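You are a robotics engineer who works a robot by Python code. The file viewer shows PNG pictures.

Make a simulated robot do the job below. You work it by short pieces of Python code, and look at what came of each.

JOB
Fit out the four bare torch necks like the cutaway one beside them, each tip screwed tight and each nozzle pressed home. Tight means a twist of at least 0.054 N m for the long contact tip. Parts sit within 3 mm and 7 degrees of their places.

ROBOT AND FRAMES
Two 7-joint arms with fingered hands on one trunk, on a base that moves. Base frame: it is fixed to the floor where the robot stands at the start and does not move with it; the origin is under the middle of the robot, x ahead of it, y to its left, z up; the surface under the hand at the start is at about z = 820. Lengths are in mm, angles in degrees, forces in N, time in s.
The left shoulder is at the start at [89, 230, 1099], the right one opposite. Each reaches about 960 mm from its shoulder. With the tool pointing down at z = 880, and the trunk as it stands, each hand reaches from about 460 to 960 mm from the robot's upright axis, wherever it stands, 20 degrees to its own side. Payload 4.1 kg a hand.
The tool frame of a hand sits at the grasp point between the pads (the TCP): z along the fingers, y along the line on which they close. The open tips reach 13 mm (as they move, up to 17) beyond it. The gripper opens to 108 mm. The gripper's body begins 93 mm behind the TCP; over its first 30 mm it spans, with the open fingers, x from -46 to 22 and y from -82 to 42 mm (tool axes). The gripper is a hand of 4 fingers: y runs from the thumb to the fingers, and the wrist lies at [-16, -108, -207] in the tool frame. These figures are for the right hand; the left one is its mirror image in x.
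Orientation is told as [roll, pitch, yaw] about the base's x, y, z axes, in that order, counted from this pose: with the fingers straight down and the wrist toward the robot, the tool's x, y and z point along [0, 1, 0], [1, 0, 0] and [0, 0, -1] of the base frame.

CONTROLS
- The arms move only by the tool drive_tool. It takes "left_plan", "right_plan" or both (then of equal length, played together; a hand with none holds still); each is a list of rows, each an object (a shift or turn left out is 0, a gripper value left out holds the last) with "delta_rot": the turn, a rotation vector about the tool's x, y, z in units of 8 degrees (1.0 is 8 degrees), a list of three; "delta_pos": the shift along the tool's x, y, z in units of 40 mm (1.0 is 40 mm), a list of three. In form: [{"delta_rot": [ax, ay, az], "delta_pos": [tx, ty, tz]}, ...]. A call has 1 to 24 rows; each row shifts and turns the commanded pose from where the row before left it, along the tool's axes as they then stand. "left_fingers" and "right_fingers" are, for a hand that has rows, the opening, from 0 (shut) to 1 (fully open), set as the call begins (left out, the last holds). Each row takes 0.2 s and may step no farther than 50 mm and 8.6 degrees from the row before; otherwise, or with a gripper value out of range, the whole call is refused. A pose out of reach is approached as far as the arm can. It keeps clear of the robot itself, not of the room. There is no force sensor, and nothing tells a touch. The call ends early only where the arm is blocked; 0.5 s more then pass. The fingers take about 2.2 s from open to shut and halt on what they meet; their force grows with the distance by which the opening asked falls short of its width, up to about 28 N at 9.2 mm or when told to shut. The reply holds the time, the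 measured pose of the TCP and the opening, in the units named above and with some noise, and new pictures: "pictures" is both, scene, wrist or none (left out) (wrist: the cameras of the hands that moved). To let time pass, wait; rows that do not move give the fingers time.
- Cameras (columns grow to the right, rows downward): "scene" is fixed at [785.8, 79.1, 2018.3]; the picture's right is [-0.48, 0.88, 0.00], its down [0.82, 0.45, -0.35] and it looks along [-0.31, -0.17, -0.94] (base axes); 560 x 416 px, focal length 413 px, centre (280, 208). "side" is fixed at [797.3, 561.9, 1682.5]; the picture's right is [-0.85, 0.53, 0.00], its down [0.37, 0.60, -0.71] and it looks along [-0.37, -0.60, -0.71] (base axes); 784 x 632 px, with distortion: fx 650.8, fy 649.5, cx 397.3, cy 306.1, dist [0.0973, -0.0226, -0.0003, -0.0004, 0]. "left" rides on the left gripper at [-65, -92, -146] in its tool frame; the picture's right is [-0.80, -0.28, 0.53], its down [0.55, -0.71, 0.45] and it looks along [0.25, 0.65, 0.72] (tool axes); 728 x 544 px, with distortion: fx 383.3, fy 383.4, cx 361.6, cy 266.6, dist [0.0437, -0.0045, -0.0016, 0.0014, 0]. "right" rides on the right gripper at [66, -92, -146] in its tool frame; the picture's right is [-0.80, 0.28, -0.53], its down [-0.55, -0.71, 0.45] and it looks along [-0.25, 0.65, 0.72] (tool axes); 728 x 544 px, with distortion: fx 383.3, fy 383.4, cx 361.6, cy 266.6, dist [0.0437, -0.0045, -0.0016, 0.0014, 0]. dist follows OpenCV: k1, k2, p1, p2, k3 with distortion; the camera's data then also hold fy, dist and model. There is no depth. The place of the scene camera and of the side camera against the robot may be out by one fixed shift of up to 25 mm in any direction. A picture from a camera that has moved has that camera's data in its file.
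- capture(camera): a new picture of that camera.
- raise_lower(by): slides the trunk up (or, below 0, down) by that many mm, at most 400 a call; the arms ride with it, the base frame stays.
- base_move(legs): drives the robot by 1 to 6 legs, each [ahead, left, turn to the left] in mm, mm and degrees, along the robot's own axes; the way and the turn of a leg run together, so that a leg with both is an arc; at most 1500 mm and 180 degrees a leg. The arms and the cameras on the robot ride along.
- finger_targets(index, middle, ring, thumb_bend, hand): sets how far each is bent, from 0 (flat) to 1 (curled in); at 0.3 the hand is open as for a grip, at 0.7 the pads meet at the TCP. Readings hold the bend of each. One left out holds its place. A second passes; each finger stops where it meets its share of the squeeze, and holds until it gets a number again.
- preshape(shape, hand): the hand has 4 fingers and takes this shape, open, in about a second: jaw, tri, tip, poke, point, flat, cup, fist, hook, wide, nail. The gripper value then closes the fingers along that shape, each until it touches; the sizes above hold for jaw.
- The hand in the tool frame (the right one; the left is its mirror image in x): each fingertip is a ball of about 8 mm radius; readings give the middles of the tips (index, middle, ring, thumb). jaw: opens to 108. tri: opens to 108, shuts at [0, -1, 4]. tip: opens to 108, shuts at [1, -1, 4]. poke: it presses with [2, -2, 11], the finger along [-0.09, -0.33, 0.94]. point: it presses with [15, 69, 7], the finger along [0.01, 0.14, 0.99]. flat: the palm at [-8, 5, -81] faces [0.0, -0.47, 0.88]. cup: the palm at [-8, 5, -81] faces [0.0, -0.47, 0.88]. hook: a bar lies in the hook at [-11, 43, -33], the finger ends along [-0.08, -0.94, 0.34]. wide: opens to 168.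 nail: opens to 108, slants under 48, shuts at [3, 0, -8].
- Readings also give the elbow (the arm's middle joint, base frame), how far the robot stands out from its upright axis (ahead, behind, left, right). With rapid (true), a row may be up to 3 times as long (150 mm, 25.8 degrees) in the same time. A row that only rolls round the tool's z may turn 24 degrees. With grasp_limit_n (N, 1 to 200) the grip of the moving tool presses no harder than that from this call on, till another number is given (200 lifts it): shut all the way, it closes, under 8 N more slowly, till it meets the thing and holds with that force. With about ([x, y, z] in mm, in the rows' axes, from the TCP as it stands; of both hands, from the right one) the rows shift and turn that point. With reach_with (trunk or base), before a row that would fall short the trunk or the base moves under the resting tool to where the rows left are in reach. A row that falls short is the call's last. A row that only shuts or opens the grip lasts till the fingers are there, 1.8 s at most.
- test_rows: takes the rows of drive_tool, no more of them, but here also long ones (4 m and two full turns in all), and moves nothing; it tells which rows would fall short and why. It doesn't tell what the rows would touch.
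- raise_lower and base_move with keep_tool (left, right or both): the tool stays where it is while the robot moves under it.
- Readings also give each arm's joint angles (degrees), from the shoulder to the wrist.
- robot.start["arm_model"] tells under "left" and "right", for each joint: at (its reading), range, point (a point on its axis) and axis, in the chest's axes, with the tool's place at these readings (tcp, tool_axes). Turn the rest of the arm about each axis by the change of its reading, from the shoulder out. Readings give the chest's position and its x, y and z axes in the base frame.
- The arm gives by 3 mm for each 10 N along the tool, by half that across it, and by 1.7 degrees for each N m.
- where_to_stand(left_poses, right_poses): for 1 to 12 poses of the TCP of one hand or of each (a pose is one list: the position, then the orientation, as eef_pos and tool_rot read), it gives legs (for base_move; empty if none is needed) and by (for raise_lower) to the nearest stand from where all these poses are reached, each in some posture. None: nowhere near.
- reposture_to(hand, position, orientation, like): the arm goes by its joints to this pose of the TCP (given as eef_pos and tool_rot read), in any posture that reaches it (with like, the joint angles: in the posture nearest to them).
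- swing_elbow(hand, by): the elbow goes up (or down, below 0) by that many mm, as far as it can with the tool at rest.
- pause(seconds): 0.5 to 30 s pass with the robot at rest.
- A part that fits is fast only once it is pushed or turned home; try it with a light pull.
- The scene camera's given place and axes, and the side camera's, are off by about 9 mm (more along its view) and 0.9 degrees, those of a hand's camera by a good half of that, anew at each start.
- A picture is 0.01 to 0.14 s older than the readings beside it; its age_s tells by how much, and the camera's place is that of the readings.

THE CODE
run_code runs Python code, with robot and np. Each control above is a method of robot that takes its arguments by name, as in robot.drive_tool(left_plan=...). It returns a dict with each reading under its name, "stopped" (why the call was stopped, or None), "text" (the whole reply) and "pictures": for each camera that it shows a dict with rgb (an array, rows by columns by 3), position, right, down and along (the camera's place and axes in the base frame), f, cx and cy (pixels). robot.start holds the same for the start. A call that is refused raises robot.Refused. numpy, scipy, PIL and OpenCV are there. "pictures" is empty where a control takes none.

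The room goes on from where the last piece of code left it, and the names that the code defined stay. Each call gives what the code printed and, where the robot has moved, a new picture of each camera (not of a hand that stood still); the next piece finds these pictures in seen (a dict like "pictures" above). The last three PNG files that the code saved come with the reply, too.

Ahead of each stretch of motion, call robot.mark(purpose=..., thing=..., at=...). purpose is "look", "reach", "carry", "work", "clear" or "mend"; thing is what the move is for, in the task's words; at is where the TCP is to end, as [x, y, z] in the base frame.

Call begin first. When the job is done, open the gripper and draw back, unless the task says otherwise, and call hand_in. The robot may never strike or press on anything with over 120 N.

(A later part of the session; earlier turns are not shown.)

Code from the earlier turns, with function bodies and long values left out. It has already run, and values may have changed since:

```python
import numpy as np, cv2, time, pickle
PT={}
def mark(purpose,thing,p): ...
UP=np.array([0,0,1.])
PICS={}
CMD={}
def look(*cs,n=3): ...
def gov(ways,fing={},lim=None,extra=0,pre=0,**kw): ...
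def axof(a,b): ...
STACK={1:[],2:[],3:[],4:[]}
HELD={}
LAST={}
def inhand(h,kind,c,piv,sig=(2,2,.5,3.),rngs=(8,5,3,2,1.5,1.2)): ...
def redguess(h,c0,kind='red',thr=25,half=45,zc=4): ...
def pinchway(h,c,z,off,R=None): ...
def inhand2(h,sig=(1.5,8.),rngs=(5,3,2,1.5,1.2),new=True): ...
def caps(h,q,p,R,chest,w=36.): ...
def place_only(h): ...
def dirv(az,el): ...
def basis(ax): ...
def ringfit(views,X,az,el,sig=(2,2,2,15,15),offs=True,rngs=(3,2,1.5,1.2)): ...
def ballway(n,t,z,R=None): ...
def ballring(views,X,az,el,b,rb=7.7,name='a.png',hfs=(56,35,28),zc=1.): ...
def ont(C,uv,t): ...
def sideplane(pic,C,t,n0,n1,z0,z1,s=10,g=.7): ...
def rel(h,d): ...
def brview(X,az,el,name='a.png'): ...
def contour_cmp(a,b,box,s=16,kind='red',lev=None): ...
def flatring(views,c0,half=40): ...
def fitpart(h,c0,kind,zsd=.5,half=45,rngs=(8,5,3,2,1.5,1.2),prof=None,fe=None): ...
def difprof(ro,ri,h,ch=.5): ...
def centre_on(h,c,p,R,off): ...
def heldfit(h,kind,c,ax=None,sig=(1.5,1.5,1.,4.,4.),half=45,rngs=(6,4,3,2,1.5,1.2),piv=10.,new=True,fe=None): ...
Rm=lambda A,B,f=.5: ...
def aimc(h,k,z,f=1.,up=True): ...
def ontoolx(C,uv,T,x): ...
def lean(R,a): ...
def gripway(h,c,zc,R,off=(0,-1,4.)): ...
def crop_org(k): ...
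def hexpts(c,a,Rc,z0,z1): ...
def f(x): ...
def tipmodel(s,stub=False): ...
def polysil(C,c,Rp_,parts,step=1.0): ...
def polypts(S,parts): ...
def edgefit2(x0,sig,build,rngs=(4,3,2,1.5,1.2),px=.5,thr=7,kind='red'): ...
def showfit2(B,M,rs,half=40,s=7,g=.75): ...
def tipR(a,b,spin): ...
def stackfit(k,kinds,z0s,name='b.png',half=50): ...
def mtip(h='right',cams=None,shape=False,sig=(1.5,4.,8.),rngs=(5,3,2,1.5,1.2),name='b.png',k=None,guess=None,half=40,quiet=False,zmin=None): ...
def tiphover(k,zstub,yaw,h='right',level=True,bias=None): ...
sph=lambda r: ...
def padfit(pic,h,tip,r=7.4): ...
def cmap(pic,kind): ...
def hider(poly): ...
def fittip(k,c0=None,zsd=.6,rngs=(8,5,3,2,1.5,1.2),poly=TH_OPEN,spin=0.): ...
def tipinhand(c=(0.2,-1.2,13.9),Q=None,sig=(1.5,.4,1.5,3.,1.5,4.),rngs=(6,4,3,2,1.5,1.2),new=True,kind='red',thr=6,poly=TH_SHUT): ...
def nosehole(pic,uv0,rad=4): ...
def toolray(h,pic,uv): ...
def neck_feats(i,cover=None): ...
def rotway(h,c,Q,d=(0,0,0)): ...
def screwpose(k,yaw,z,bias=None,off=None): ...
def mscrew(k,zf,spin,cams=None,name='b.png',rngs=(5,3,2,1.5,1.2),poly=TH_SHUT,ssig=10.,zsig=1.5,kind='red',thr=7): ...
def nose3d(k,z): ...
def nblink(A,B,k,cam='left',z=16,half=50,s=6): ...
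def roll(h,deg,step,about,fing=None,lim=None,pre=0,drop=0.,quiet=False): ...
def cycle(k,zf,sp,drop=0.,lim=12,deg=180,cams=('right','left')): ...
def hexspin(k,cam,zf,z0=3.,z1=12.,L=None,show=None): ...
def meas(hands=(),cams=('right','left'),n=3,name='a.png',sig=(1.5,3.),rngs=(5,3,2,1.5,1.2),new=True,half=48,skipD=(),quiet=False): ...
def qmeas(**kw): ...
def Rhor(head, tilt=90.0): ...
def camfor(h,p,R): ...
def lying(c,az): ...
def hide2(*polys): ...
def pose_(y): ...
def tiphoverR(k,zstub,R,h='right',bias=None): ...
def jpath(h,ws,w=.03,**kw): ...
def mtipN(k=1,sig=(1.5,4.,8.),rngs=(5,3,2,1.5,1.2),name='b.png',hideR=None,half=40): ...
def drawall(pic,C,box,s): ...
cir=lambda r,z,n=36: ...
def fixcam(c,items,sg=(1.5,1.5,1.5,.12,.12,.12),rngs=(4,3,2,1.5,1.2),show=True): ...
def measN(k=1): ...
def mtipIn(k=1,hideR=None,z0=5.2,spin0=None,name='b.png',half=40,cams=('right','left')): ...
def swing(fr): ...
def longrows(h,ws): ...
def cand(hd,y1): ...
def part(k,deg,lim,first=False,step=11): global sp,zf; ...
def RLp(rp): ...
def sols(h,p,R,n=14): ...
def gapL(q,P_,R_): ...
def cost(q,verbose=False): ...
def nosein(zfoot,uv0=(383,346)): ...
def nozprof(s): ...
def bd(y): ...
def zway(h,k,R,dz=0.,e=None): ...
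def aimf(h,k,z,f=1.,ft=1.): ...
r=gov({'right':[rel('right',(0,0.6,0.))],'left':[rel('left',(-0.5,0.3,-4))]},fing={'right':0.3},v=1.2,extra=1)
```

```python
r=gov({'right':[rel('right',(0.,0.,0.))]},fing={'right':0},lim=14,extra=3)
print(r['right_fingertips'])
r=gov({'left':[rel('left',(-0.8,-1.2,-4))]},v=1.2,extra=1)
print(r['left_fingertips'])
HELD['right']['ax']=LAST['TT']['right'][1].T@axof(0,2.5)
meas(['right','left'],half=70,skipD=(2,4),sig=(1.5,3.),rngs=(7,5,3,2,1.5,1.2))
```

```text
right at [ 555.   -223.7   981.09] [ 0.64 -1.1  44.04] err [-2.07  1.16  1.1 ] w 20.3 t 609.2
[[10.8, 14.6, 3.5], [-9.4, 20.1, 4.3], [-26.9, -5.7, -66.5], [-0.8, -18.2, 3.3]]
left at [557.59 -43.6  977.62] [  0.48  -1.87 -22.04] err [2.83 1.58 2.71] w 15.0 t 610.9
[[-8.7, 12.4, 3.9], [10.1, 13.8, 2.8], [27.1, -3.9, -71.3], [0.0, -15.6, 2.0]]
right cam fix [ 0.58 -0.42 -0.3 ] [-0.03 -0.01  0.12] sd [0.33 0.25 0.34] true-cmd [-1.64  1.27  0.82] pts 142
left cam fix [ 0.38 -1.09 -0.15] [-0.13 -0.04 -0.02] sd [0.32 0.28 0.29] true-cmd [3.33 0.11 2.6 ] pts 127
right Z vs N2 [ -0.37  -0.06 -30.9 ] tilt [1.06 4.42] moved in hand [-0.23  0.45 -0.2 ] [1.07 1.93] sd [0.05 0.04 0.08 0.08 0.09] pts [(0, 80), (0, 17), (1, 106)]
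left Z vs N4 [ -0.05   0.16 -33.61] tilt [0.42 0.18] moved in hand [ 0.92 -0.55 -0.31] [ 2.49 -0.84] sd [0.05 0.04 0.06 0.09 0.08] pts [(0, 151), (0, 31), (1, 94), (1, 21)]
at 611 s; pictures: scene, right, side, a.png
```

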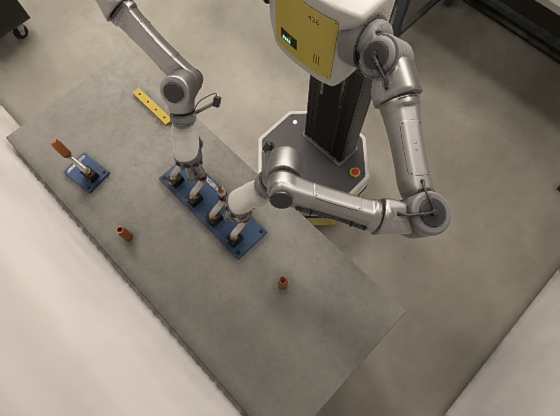

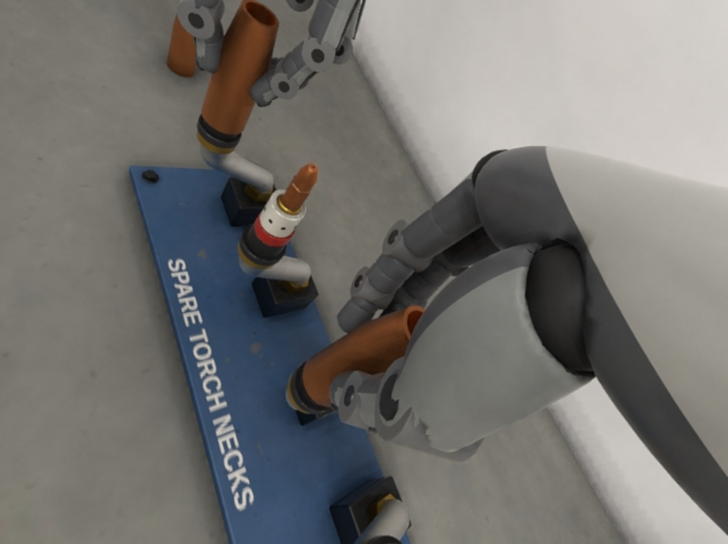

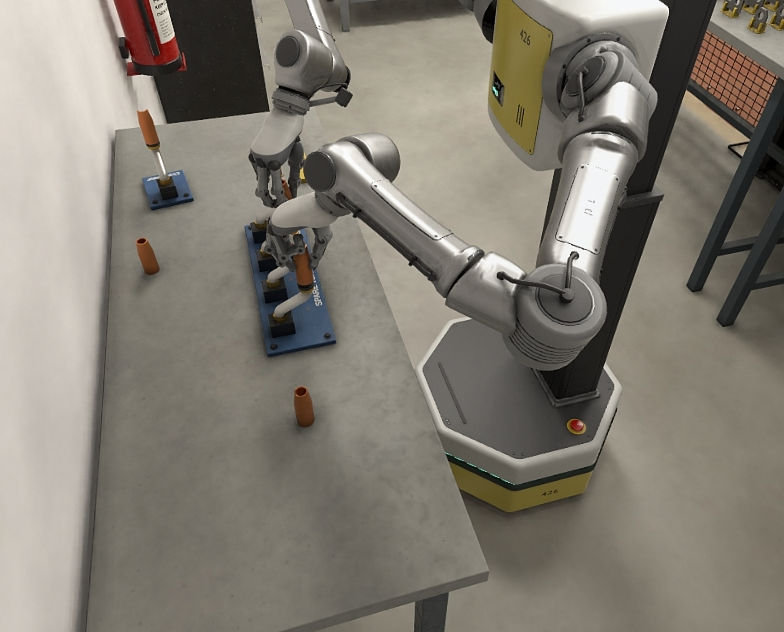

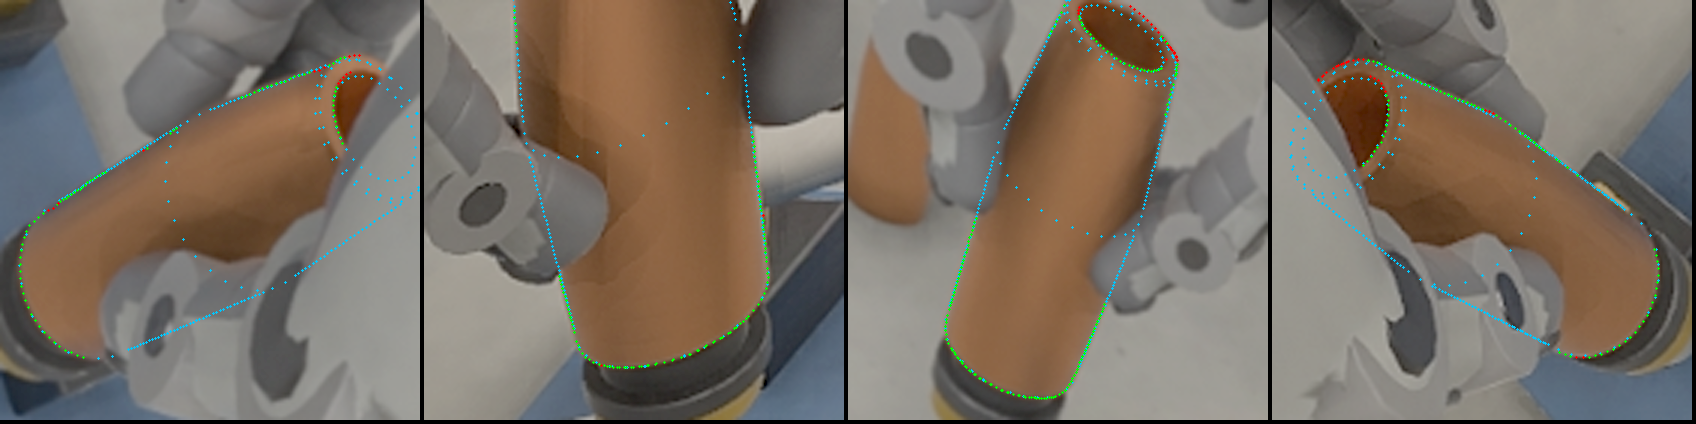

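```python
r=gov({'right':[aimf('right',2,-31.2,0.,1.)],'left':[rel('left',(-0.5,0.,-5))]},v=1.2,w=1.2,extra=1)
print(r['right_fingertips'],r['left_fingertips'])
meas(['right','left'],half=70,skipD=(2,4),sig=(1.5,3.),rngs=(7,5,3,2,1.5,1.2))
```

```text
right at [ 551.93 -222.46  981.2 ] [-2.91 -3.11 44.36] err [-1.99  1.64  1.69] w 19.5 t 612.8
left at [558.7  -43.96 972.65] [  0.46  -1.84 -22.06] err [4.45 1.22 2.74] w 15.2 t 612.8
[[10.0, 14.9, 4.3], [-9.4, 20.1, 4.3], [-26.6, -5.4, -70.8], [0.2, -18.2, 2.5]] [[-7.7, 11.8, 4.2], [10.1, 13.8, 2.8], [27.1, -3.9, -71.3], [-0.1, -15.8, 3.6]]
right cam fix [-0.4  -0.37 -0.61] [-0.05  0.05 -0.01] sd [0.33 0.26 0.34] true-cmd [-2.5   1.14  0.96] pts 145
left cam fix [-0.45 -0.25  0.18] [-0.09  0.02 -0.08] sd [0.32 0.28 0.3 ] true-cmd [3.98 0.59 2.83] pts 121
right Z vs N2 [  0.13  -0.23 -31.24] tilt [-0.13 -1.09] moved in hand [-1.2   1.27  0.28] [-0.04 -1.66] sd [0.06 0.05 0.09 0.09 0.09] pts [(0, 55), (0, 19), (1, 94)]
left Z vs N4 [ -0.18  -0.63 -38.02] tilt [-2.13  0.48] moved in hand [-1.28  0.31 -0.35] [-2.59  0.2 ] sd [0.05 0.04 0.06 0.09 0.08] pts [(0, 176), (0, 56), (1, 94), (1, 21)]
at 613 s; pictures: scene, right, left, side, a.png
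```

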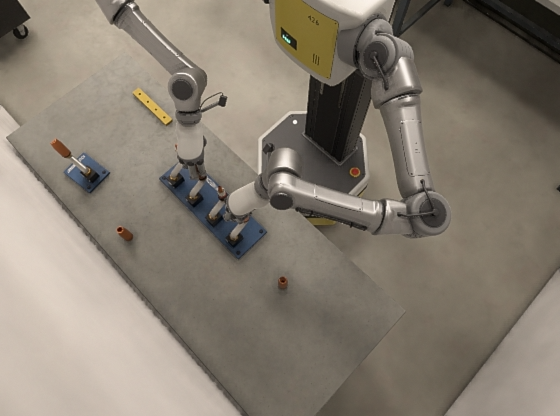

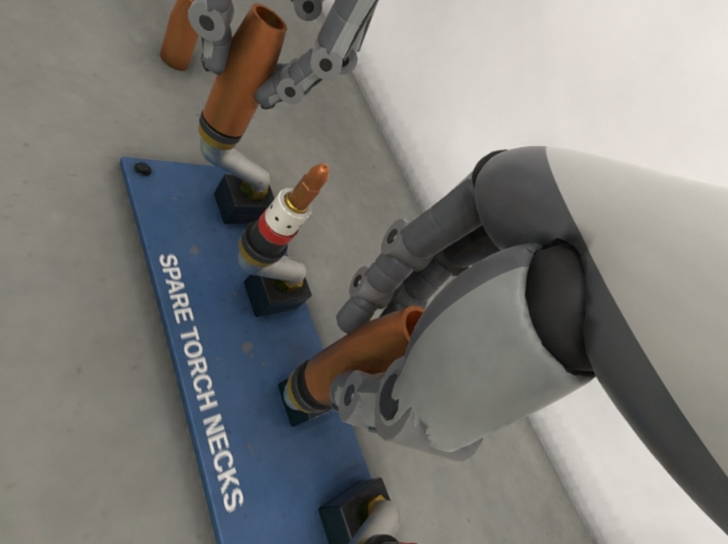

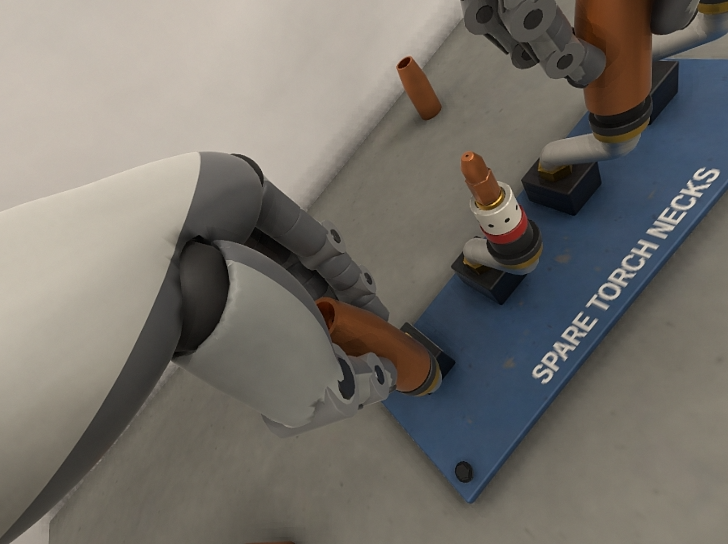

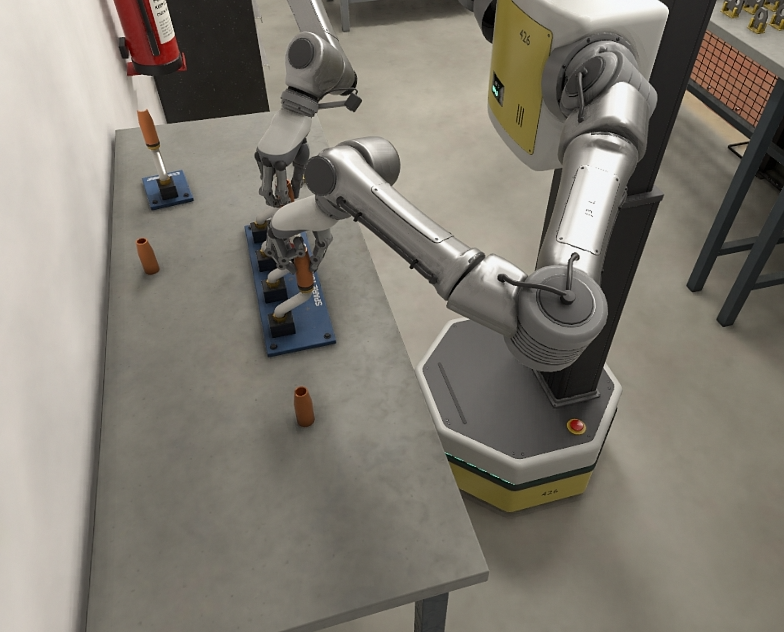

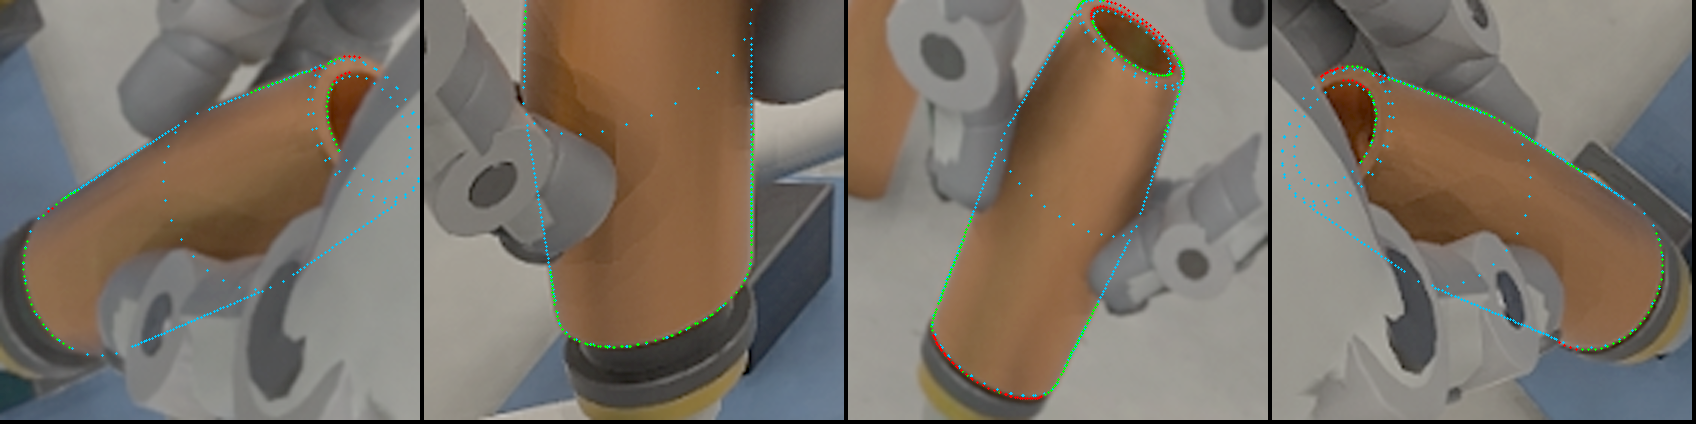

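```python
import inspect
r=meas(['right','left'],half=70,skipD=(2,4),sig=(1.,1.))
print(LAST.keys())
look('side','scene','left','right')
from PIL import Image
Image.fromarray(PICS['left']['rgb'].astype(np.uint8)).save('l.png')
Image.fromarray(PICS['right']['rgb'].astype(np.uint8)).save('r.png')
```

```text
right cam fix [-0.38 -0.39 -0.63] [-0.04  0.05 -0.  ] sd [0.33 0.26 0.34] true-cmd [-2.48  1.14  0.95] pts 145
left cam fix [-0.46 -0.25  0.17] [-0.09  0.02 -0.07] sd [0.32 0.27 0.3 ] true-cmd [3.96 0.59 2.83] pts 122
right Z vs N2 [  0.13  -0.24 -31.25] tilt [-0.13 -1.11] moved in hand [-0.01 -0.03 -0.01] [-0.   -0.02] sd [0.06 0.05 0.09 0.09 0.09] pts [(0, 54), (0, 18), (1, 95)]
left Z vs N4 [ -0.19  -0.6  -37.99] tilt [-2.08  0.47] moved in hand [ 0.02  0.   -0.03] [ 0.05 -0.01] sd [0.05 0.03 0.07 0.08 0.08] pts [(0, 172), (0, 55), (1, 103), (1, 21)]
dict_keys(['P', 'Cs', 'TT', 'st', 'xe'])
at 613 s; pictures: a.png, l.png, r.png
```

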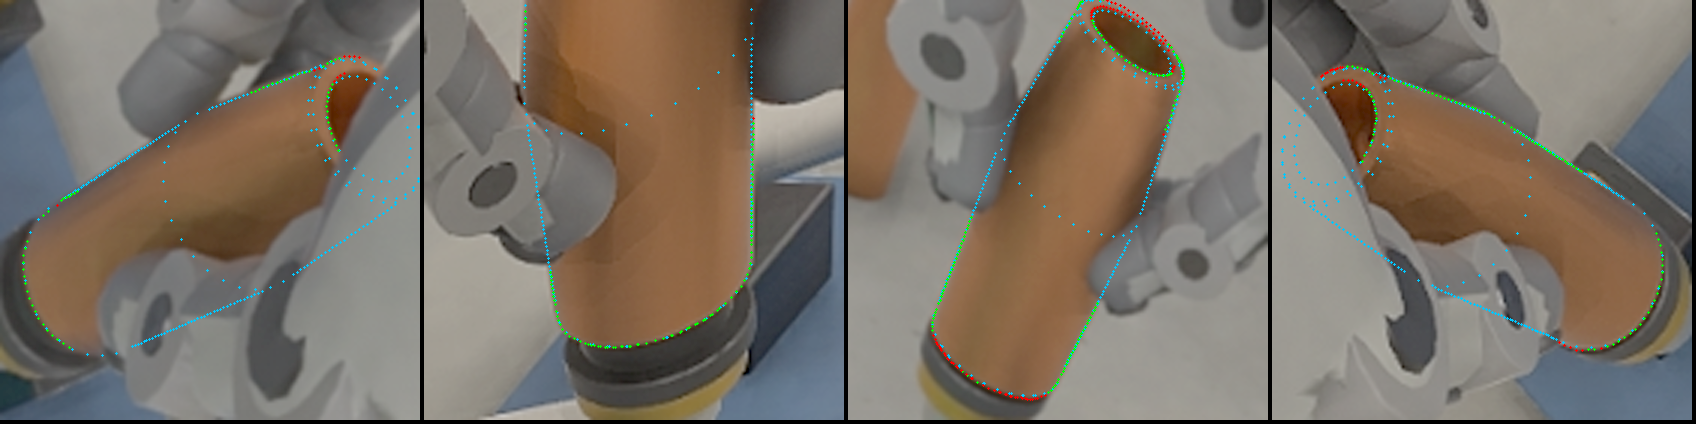

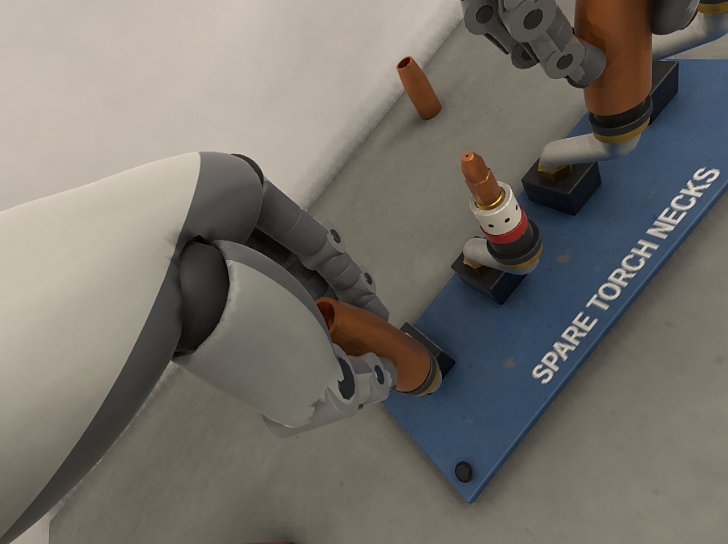

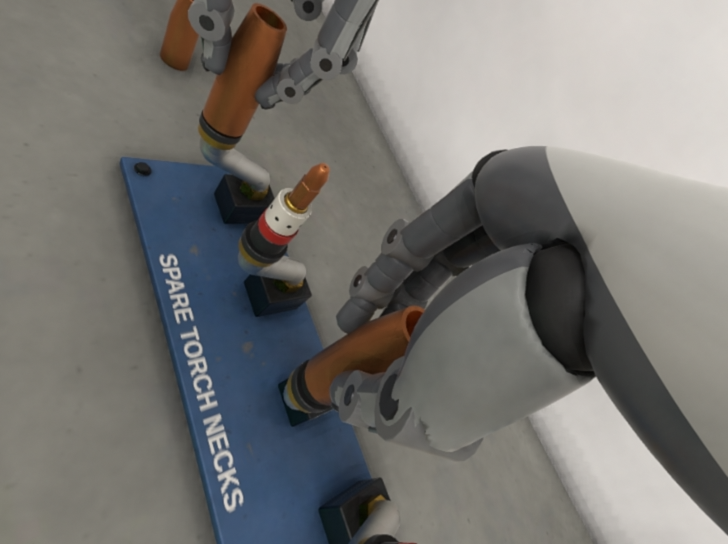

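```python
mark('work','nozzle',PT['N4']+UP*(-4))
gov({'left':[rel('left',(0.3,-0.6,-3.5))],'right':[rel('right',(0.3,0,-6))]},v=3)
r=meas(['right','left'],half=70,skipD=(2,4),sig=(1.,1.))
```

```text
left at [557.96 -44.56 970.52] [  0.5   -2.   -22.14] err [3.4  1.22 4.11] w 15.4 t 614.1
right at [ 551.89 -221.61  977.41] [-2.99 -3.17 44.36] err [-2.32  2.5   3.91] w 21.4 t 614.1
right cam fix [-0.14  0.14 -0.12] [0.   0.01 0.04] sd [0.33 0.27 0.35] true-cmd [-2.5   2.72  3.77] pts 143
left cam fix [ 0.06 -0.88 -0.5 ] [-0.11 -0.01  0.01] sd [0.32 0.28 0.28] true-cmd [3.47 0.09 3.58] pts 120
right Z vs N2 [  0.04  -0.4  -32.86] tilt [-2.58 -1.27] moved in hand [-1.   -1.48 -1.58] [-2.48 -0.02] sd [0.07 0.06 0.1  0.11 0.09] pts [(0, 59), (0, 18), (1, 88)]
left Z vs N4 [ -0.15  -0.88 -40.48] tilt [-1.42  0.29] moved in hand [ 0.83 -0.22 -0.26] [0.7  0.01] sd [0.06 0.04 0.07 0.1  0.09] pts [(0, 176), (0, 54), (1, 96), (1, 24)]
at 614 s; pictures: scene, right, side, a.png
```

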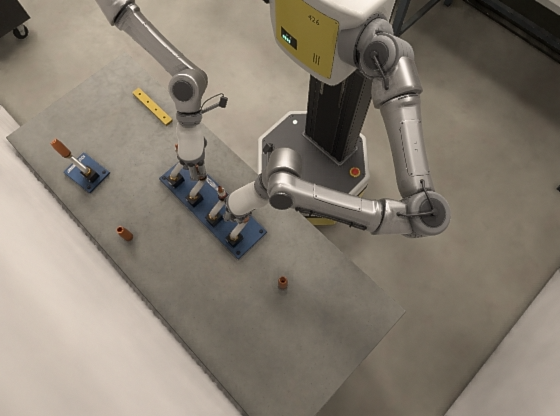

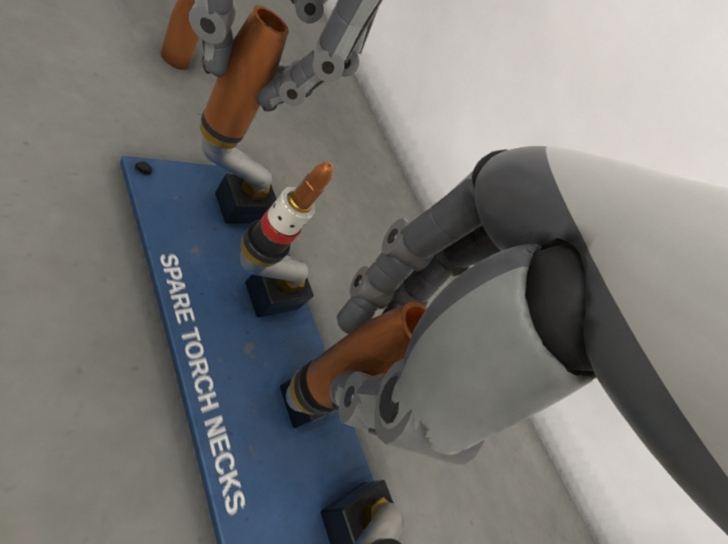

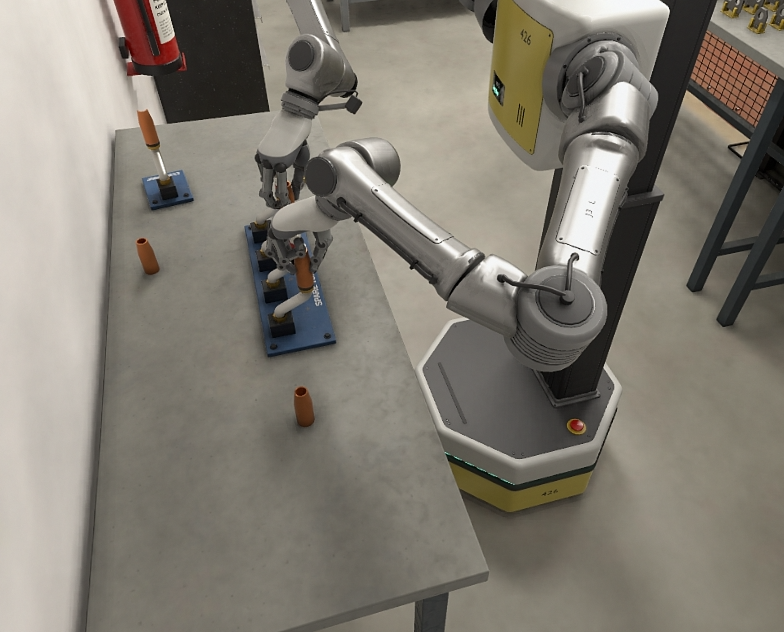

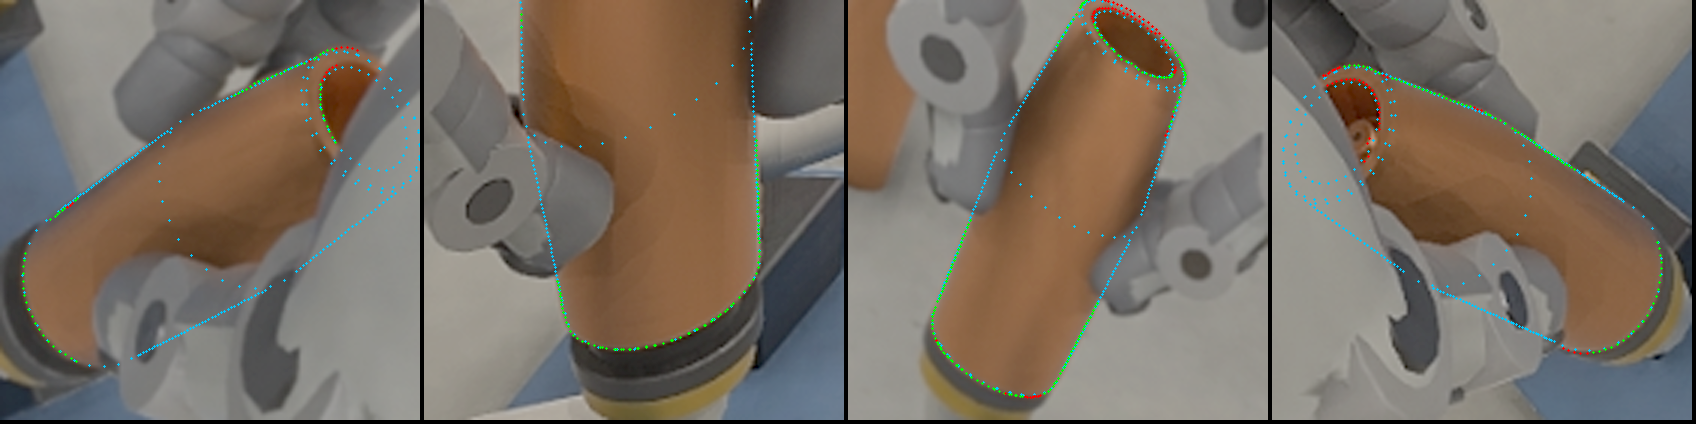

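```python
gov({'left':[rel('left',(0.3,0,-3.0))],'right':[rel('right',(2.0,0.3,-5))]},v=3)
r=meas(['right','left'],half=70,skipD=(2,4),sig=(1.,1.))
```

```text
left at [558.47 -45.23 970.21] [  0.51  -2.05 -22.14] err [3.62 0.55 6.8 ] w 16.1 t 615.1
right at [ 553.35 -220.68  975.09] [-3.16 -3.36 44.59] err [-2.86  3.13  6.58] w 21.5 t 615.1
right cam fix [-0.55 -0.57  0.1 ] [0.01 0.04 0.03] sd [0.32 0.25 0.34] true-cmd [-3.53  2.64  6.59] pts 151
left cam fix [-0.23 -0.49 -0.55] [-0.11  0.01 -0.04] sd [0.31 0.28 0.29] true-cmd [ 3.37 -0.28  6.17] pts 116
right Z vs N2 [  0.07  -0.51 -34.48] tilt [-3.42  0.16] moved in hand [ 0.48 -1.01 -0.63] [-0.88  1.66] sd [0.06 0.06 0.09 0.1  0.08] pts [(0, 55), (0, 18), (1, 88)]
left Z vs N4 [ -0.19  -0.77 -40.7 ] tilt [-0.74  0.16] moved in hand [ 0.36 -0.41 -0.2 ] [ 0.68 -0.11] sd [0.05 0.04 0.06 0.09 0.07] pts [(0, 172), (0, 37), (1, 100), (1, 19)]
at 615 s; pictures: scene, side, a.png
```

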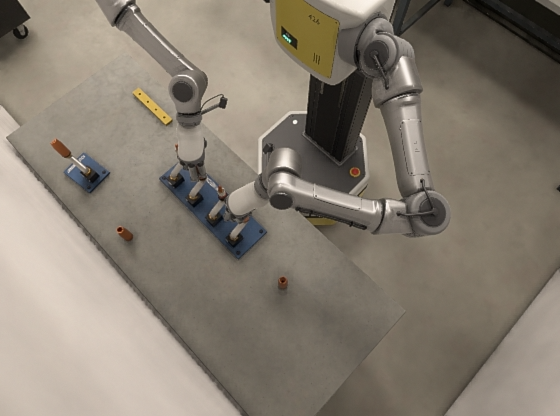

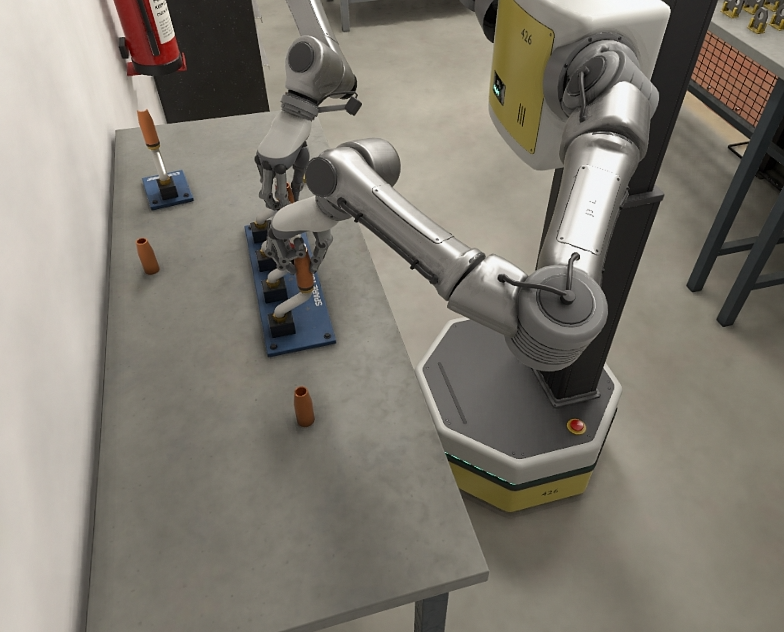

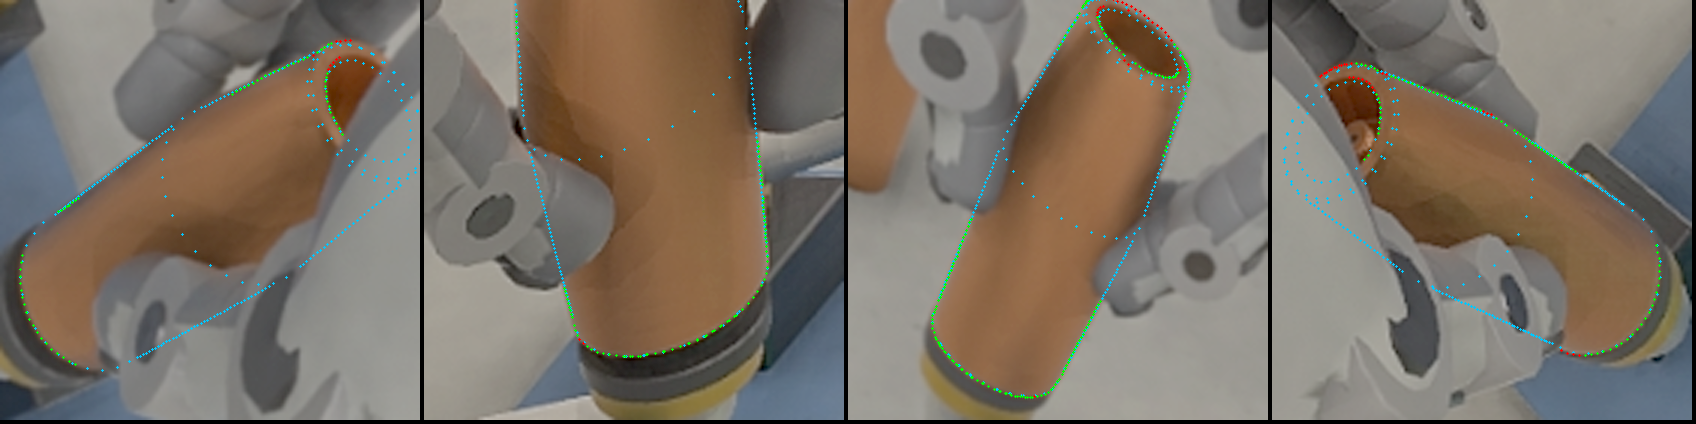

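```python
gov({'left':[rel('left',(0,0.3,9.3))],'right':[rel('right',(0.3,-3.2,-3))]},v=4)
r=meas(['right','left'],half=70,skipD=(2,4),sig=(1.,1.))
```

```text
left at [558.09 -45.21 971.04] [  0.4   -1.59 -22.01] err [ 3.24  0.27 -1.68] w 15.4 t 616.4
right at [ 554.06 -224.44  970.97] [-2.97 -3.36 44.49] err [-2.45  2.56  5.46] w 21.7 t 616.4
right cam fix [ 0.11 -0.25 -0.27] [-0.02 -0.01  0.08] sd [0.31 0.24 0.36] true-cmd [-2.35  2.43  5.2 ] pts 150
left cam fix [-0.18 -0.7  -0.37] [-0.06  0.01 -0.06] sd [0.31 0.28 0.28] true-cmd [ 3.07 -0.69 -2.09] pts 121
right Z vs N2 [ -0.2   -0.52 -38.49] tilt [1.63 2.61] moved in hand [ 3.54  1.16 -0.52] [4.95 2.37] sd [0.05 0.04 0.08 0.07 0.09] pts [(0, 66), (0, 14), (1, 102)]
left Z vs N4 [ -0.2   -0.89 -40.73] tilt [-0.6   0.09] moved in hand [0.14 0.56 1.1 ] [ 0.02 -0.52] sd [0.06 0.04 0.07 0.1  0.09] pts [(0, 143), (0, 25), (1, 98), (1, 20)]
at 617 s; pictures: scene, right, side, a.png
```

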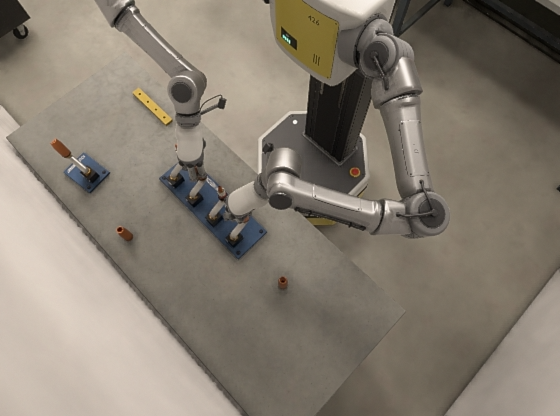

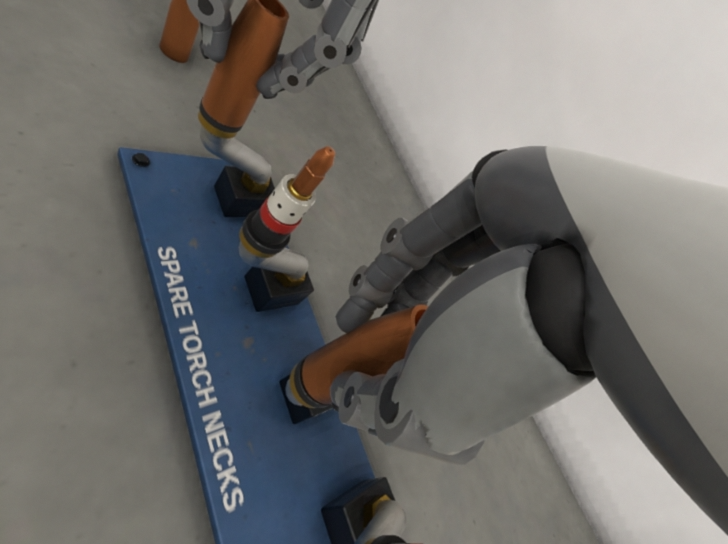

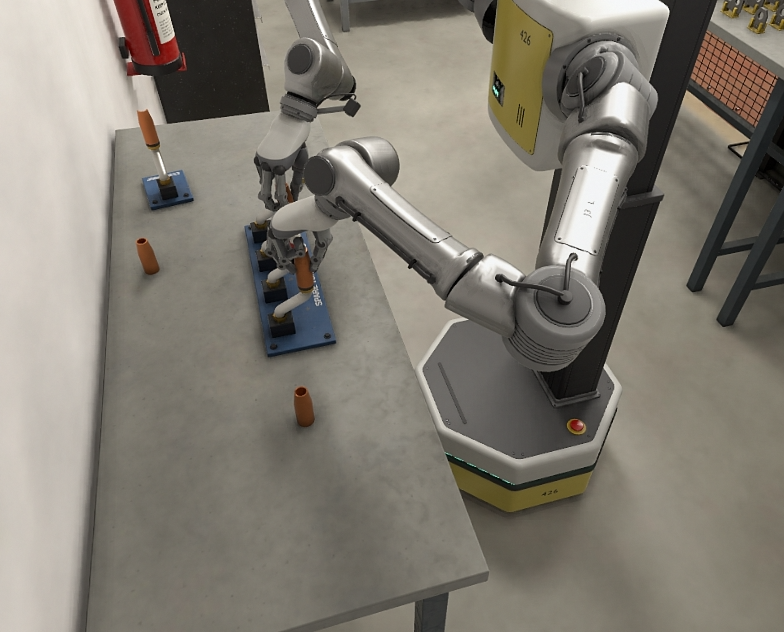

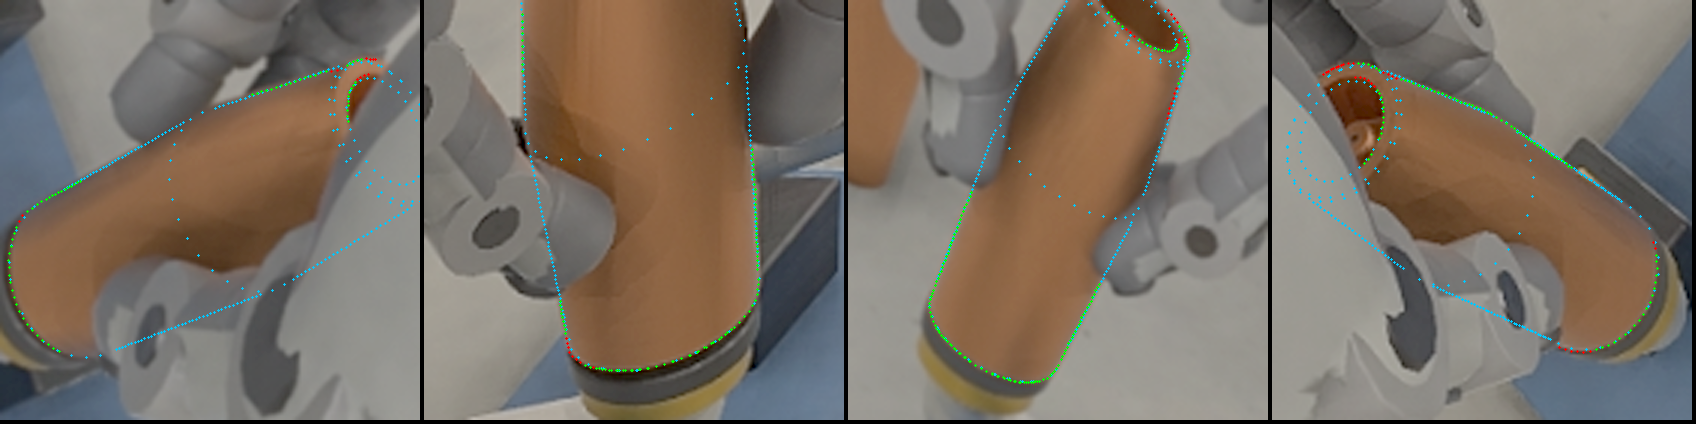

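```python
gov({'left':[rel('left',(0,0,1.6))],'right':[rel('right',(-1.2,0.6,-5))]},v=3)
r=meas(['right','left'],half=70,skipD=(2,4),sig=(1.,1.))
```

```text
left at [556.17 -45.42 972.21] [  0.39  -1.66 -22.03] err [ 1.31  0.06 -2.1 ] w 15.3 t 617.5
right at [ 553.26 -223.07  967.57] [-3.1  -3.42 44.58] err [-2.05  3.33  7.07] w 22.3 t 617.5
right cam fix [-0.34 -0.63 -0.6 ] [-0.07  0.02 -0.01] sd [0.3  0.22 0.3 ] true-cmd [-2.42  2.52  6.4 ] pts 157
left cam fix [ 1.1  -0.44 -1.29] [-0.06 -0.04 -0.09] sd [0.31 0.26 0.28] true-cmd [ 2.54 -0.71 -3.34] pts 131
right Z vs N2 [  0.03  -0.87 -41.24] tilt [-0.1   0.37] moved in hand [-1.75  0.4  -0.92] [-1.64 -2.13] sd [0.05 0.05 0.09 0.09 0.1 ] pts [(0, 62), (0, 12), (1, 93)]
left Z vs N4 [ -0.01  -0.69 -40.87] tilt [-0.73 -0.54] moved in hand [0.46 0.49 0.51] [-0.1  -0.52] sd [0.06 0.04 0.08 0.09 0.08] pts [(0, 138), (0, 18), (1, 96), (1, 20)]
at 617 s; pictures: scene, right, side, a.png
```

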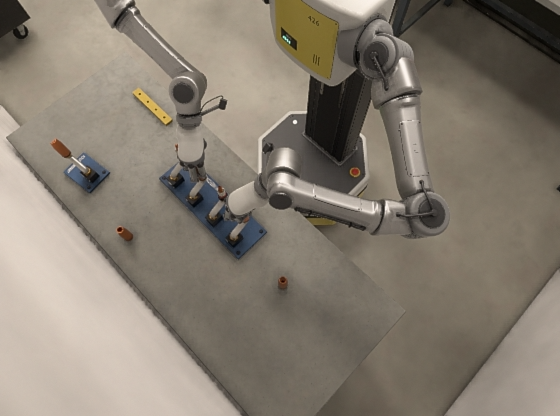

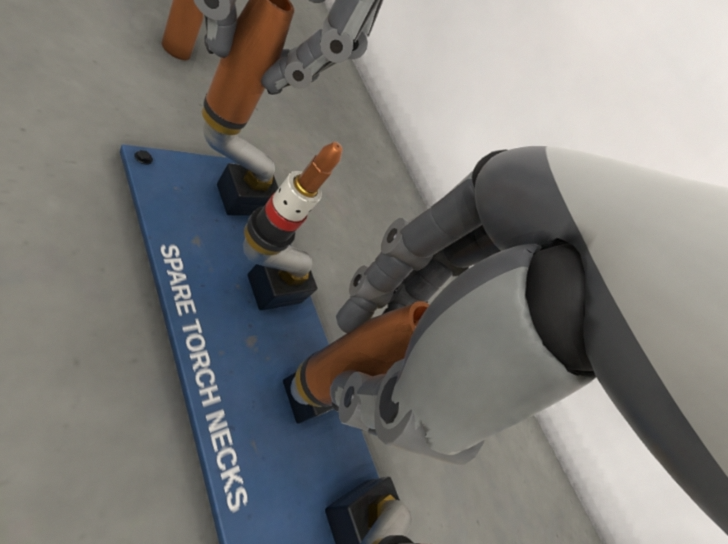

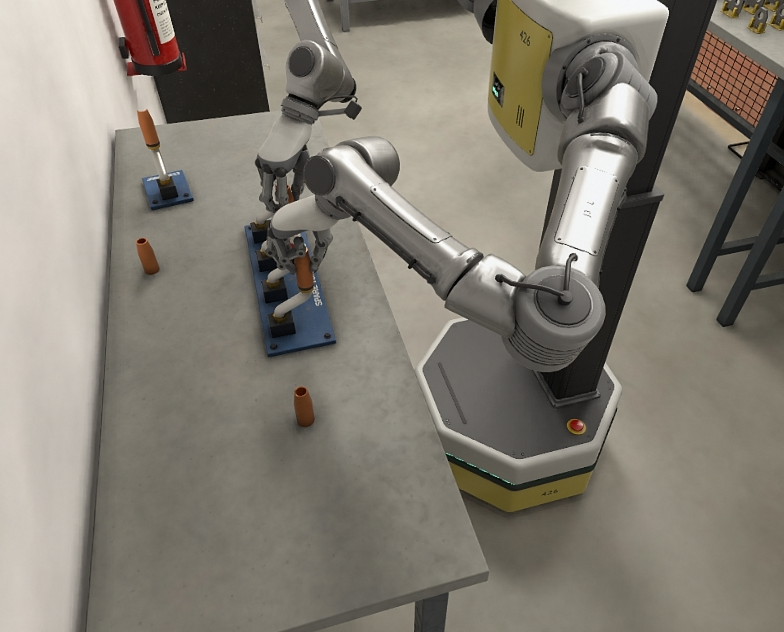

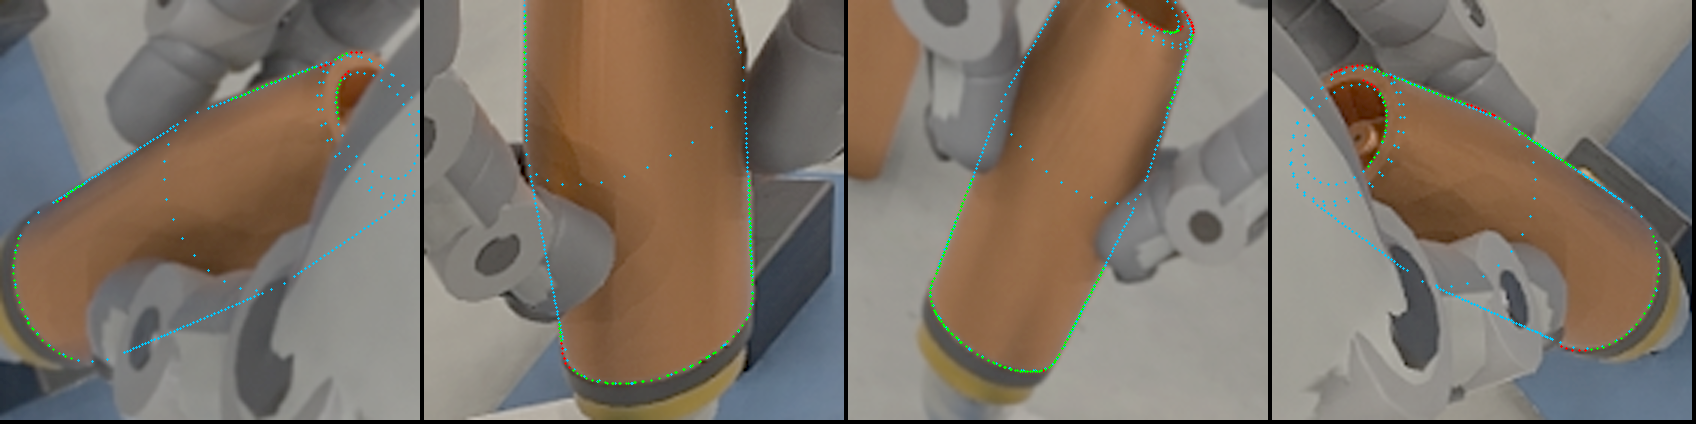

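```python
gov({'left':[rel('left',(0.5,0,0))],'right':[rel('right',(0.2,0,-2.5))]},fing={'left':0.48},v=3,extra=2)
STACK
print(type(STACK), {k:[(a[0],np.round(a[1],1)) for a in v] for k,v in STACK.items()})
r=meas(['right','left'],half=70,skipD=(2,4),sig=(1.,1.))
```

```text
left at [556.23 -45.55 972.24] [  0.2   -1.53 -22.18] err [ 0.87 -0.07 -2.07] w 51.9 t 619.3
right at [ 553.42 -223.33  965.28] [-3.11 -3.5  44.66] err [-2.09  3.07  7.28] w 22.3 t 619.3
<class 'dict'> {1: [('I', array([ -0. ,  -0. , -45.5])), ('R', array([ -0. ,  -0. , -27.9])), ('D', array([ -0.,  -0., -20.])), ('T', array([0., 0., 0.]))], 2: [('I', array([ -0. ,  -0. , -45.5])), ('R', array([ -0. ,  -0. , -28.2])), ('D', array([ -0.,  -0., -20.])), ('T', array([0., 0., 0.]))], 3: [('I', array([ -0. ,  -0. , -45.5])), ('R', array([ -0. ,  -0. , -27.9])), ('D', array([ -0.,  -0., -20.])), ('T', array([0., 0., 0.]))], 4: [('I', array([ -0. ,  -0. , -45.5])), ('R', array([  0.2,   0.2, -28.3])), ('D', array([ -0.,  -0., -20.])), ('T', array([0., 0., 0.]))]}
right cam fix [-0.48 -0.3  -0.21] [-0.03  0.02  0.01] sd [0.3  0.24 0.33] true-cmd [-2.63  2.74  7.  ] pts 150
left cam fix [ 0.34 -1.25 -0.8 ] [-0.09 -0.03 -0.  ] sd [0.31 0.28 0.27] true-cmd [ 1.3  -1.55 -2.84] pts 119
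right Z vs N2 [ -0.04  -0.9  -41.26] tilt [-0.16  0.29] moved in hand [-0.25 -0.19 -1.89] [-0.15 -0.02] sd [0.05 0.05 0.09 0.08 0.08] pts [(0, 64), (0, 13), (1, 98)]
left Z vs N4 [  0.07  -0.57 -40.91] tilt [-0.59 -0.59] moved in hand [1.35 0.47 0.56] [ 0.3  -0.24] sd [0.05 0.03 0.07 0.07 0.07] pts [(0, 211), (0, 12), (1, 148), (1, 23)]
at 619 s; pictures: scene, left, side, a.png
```

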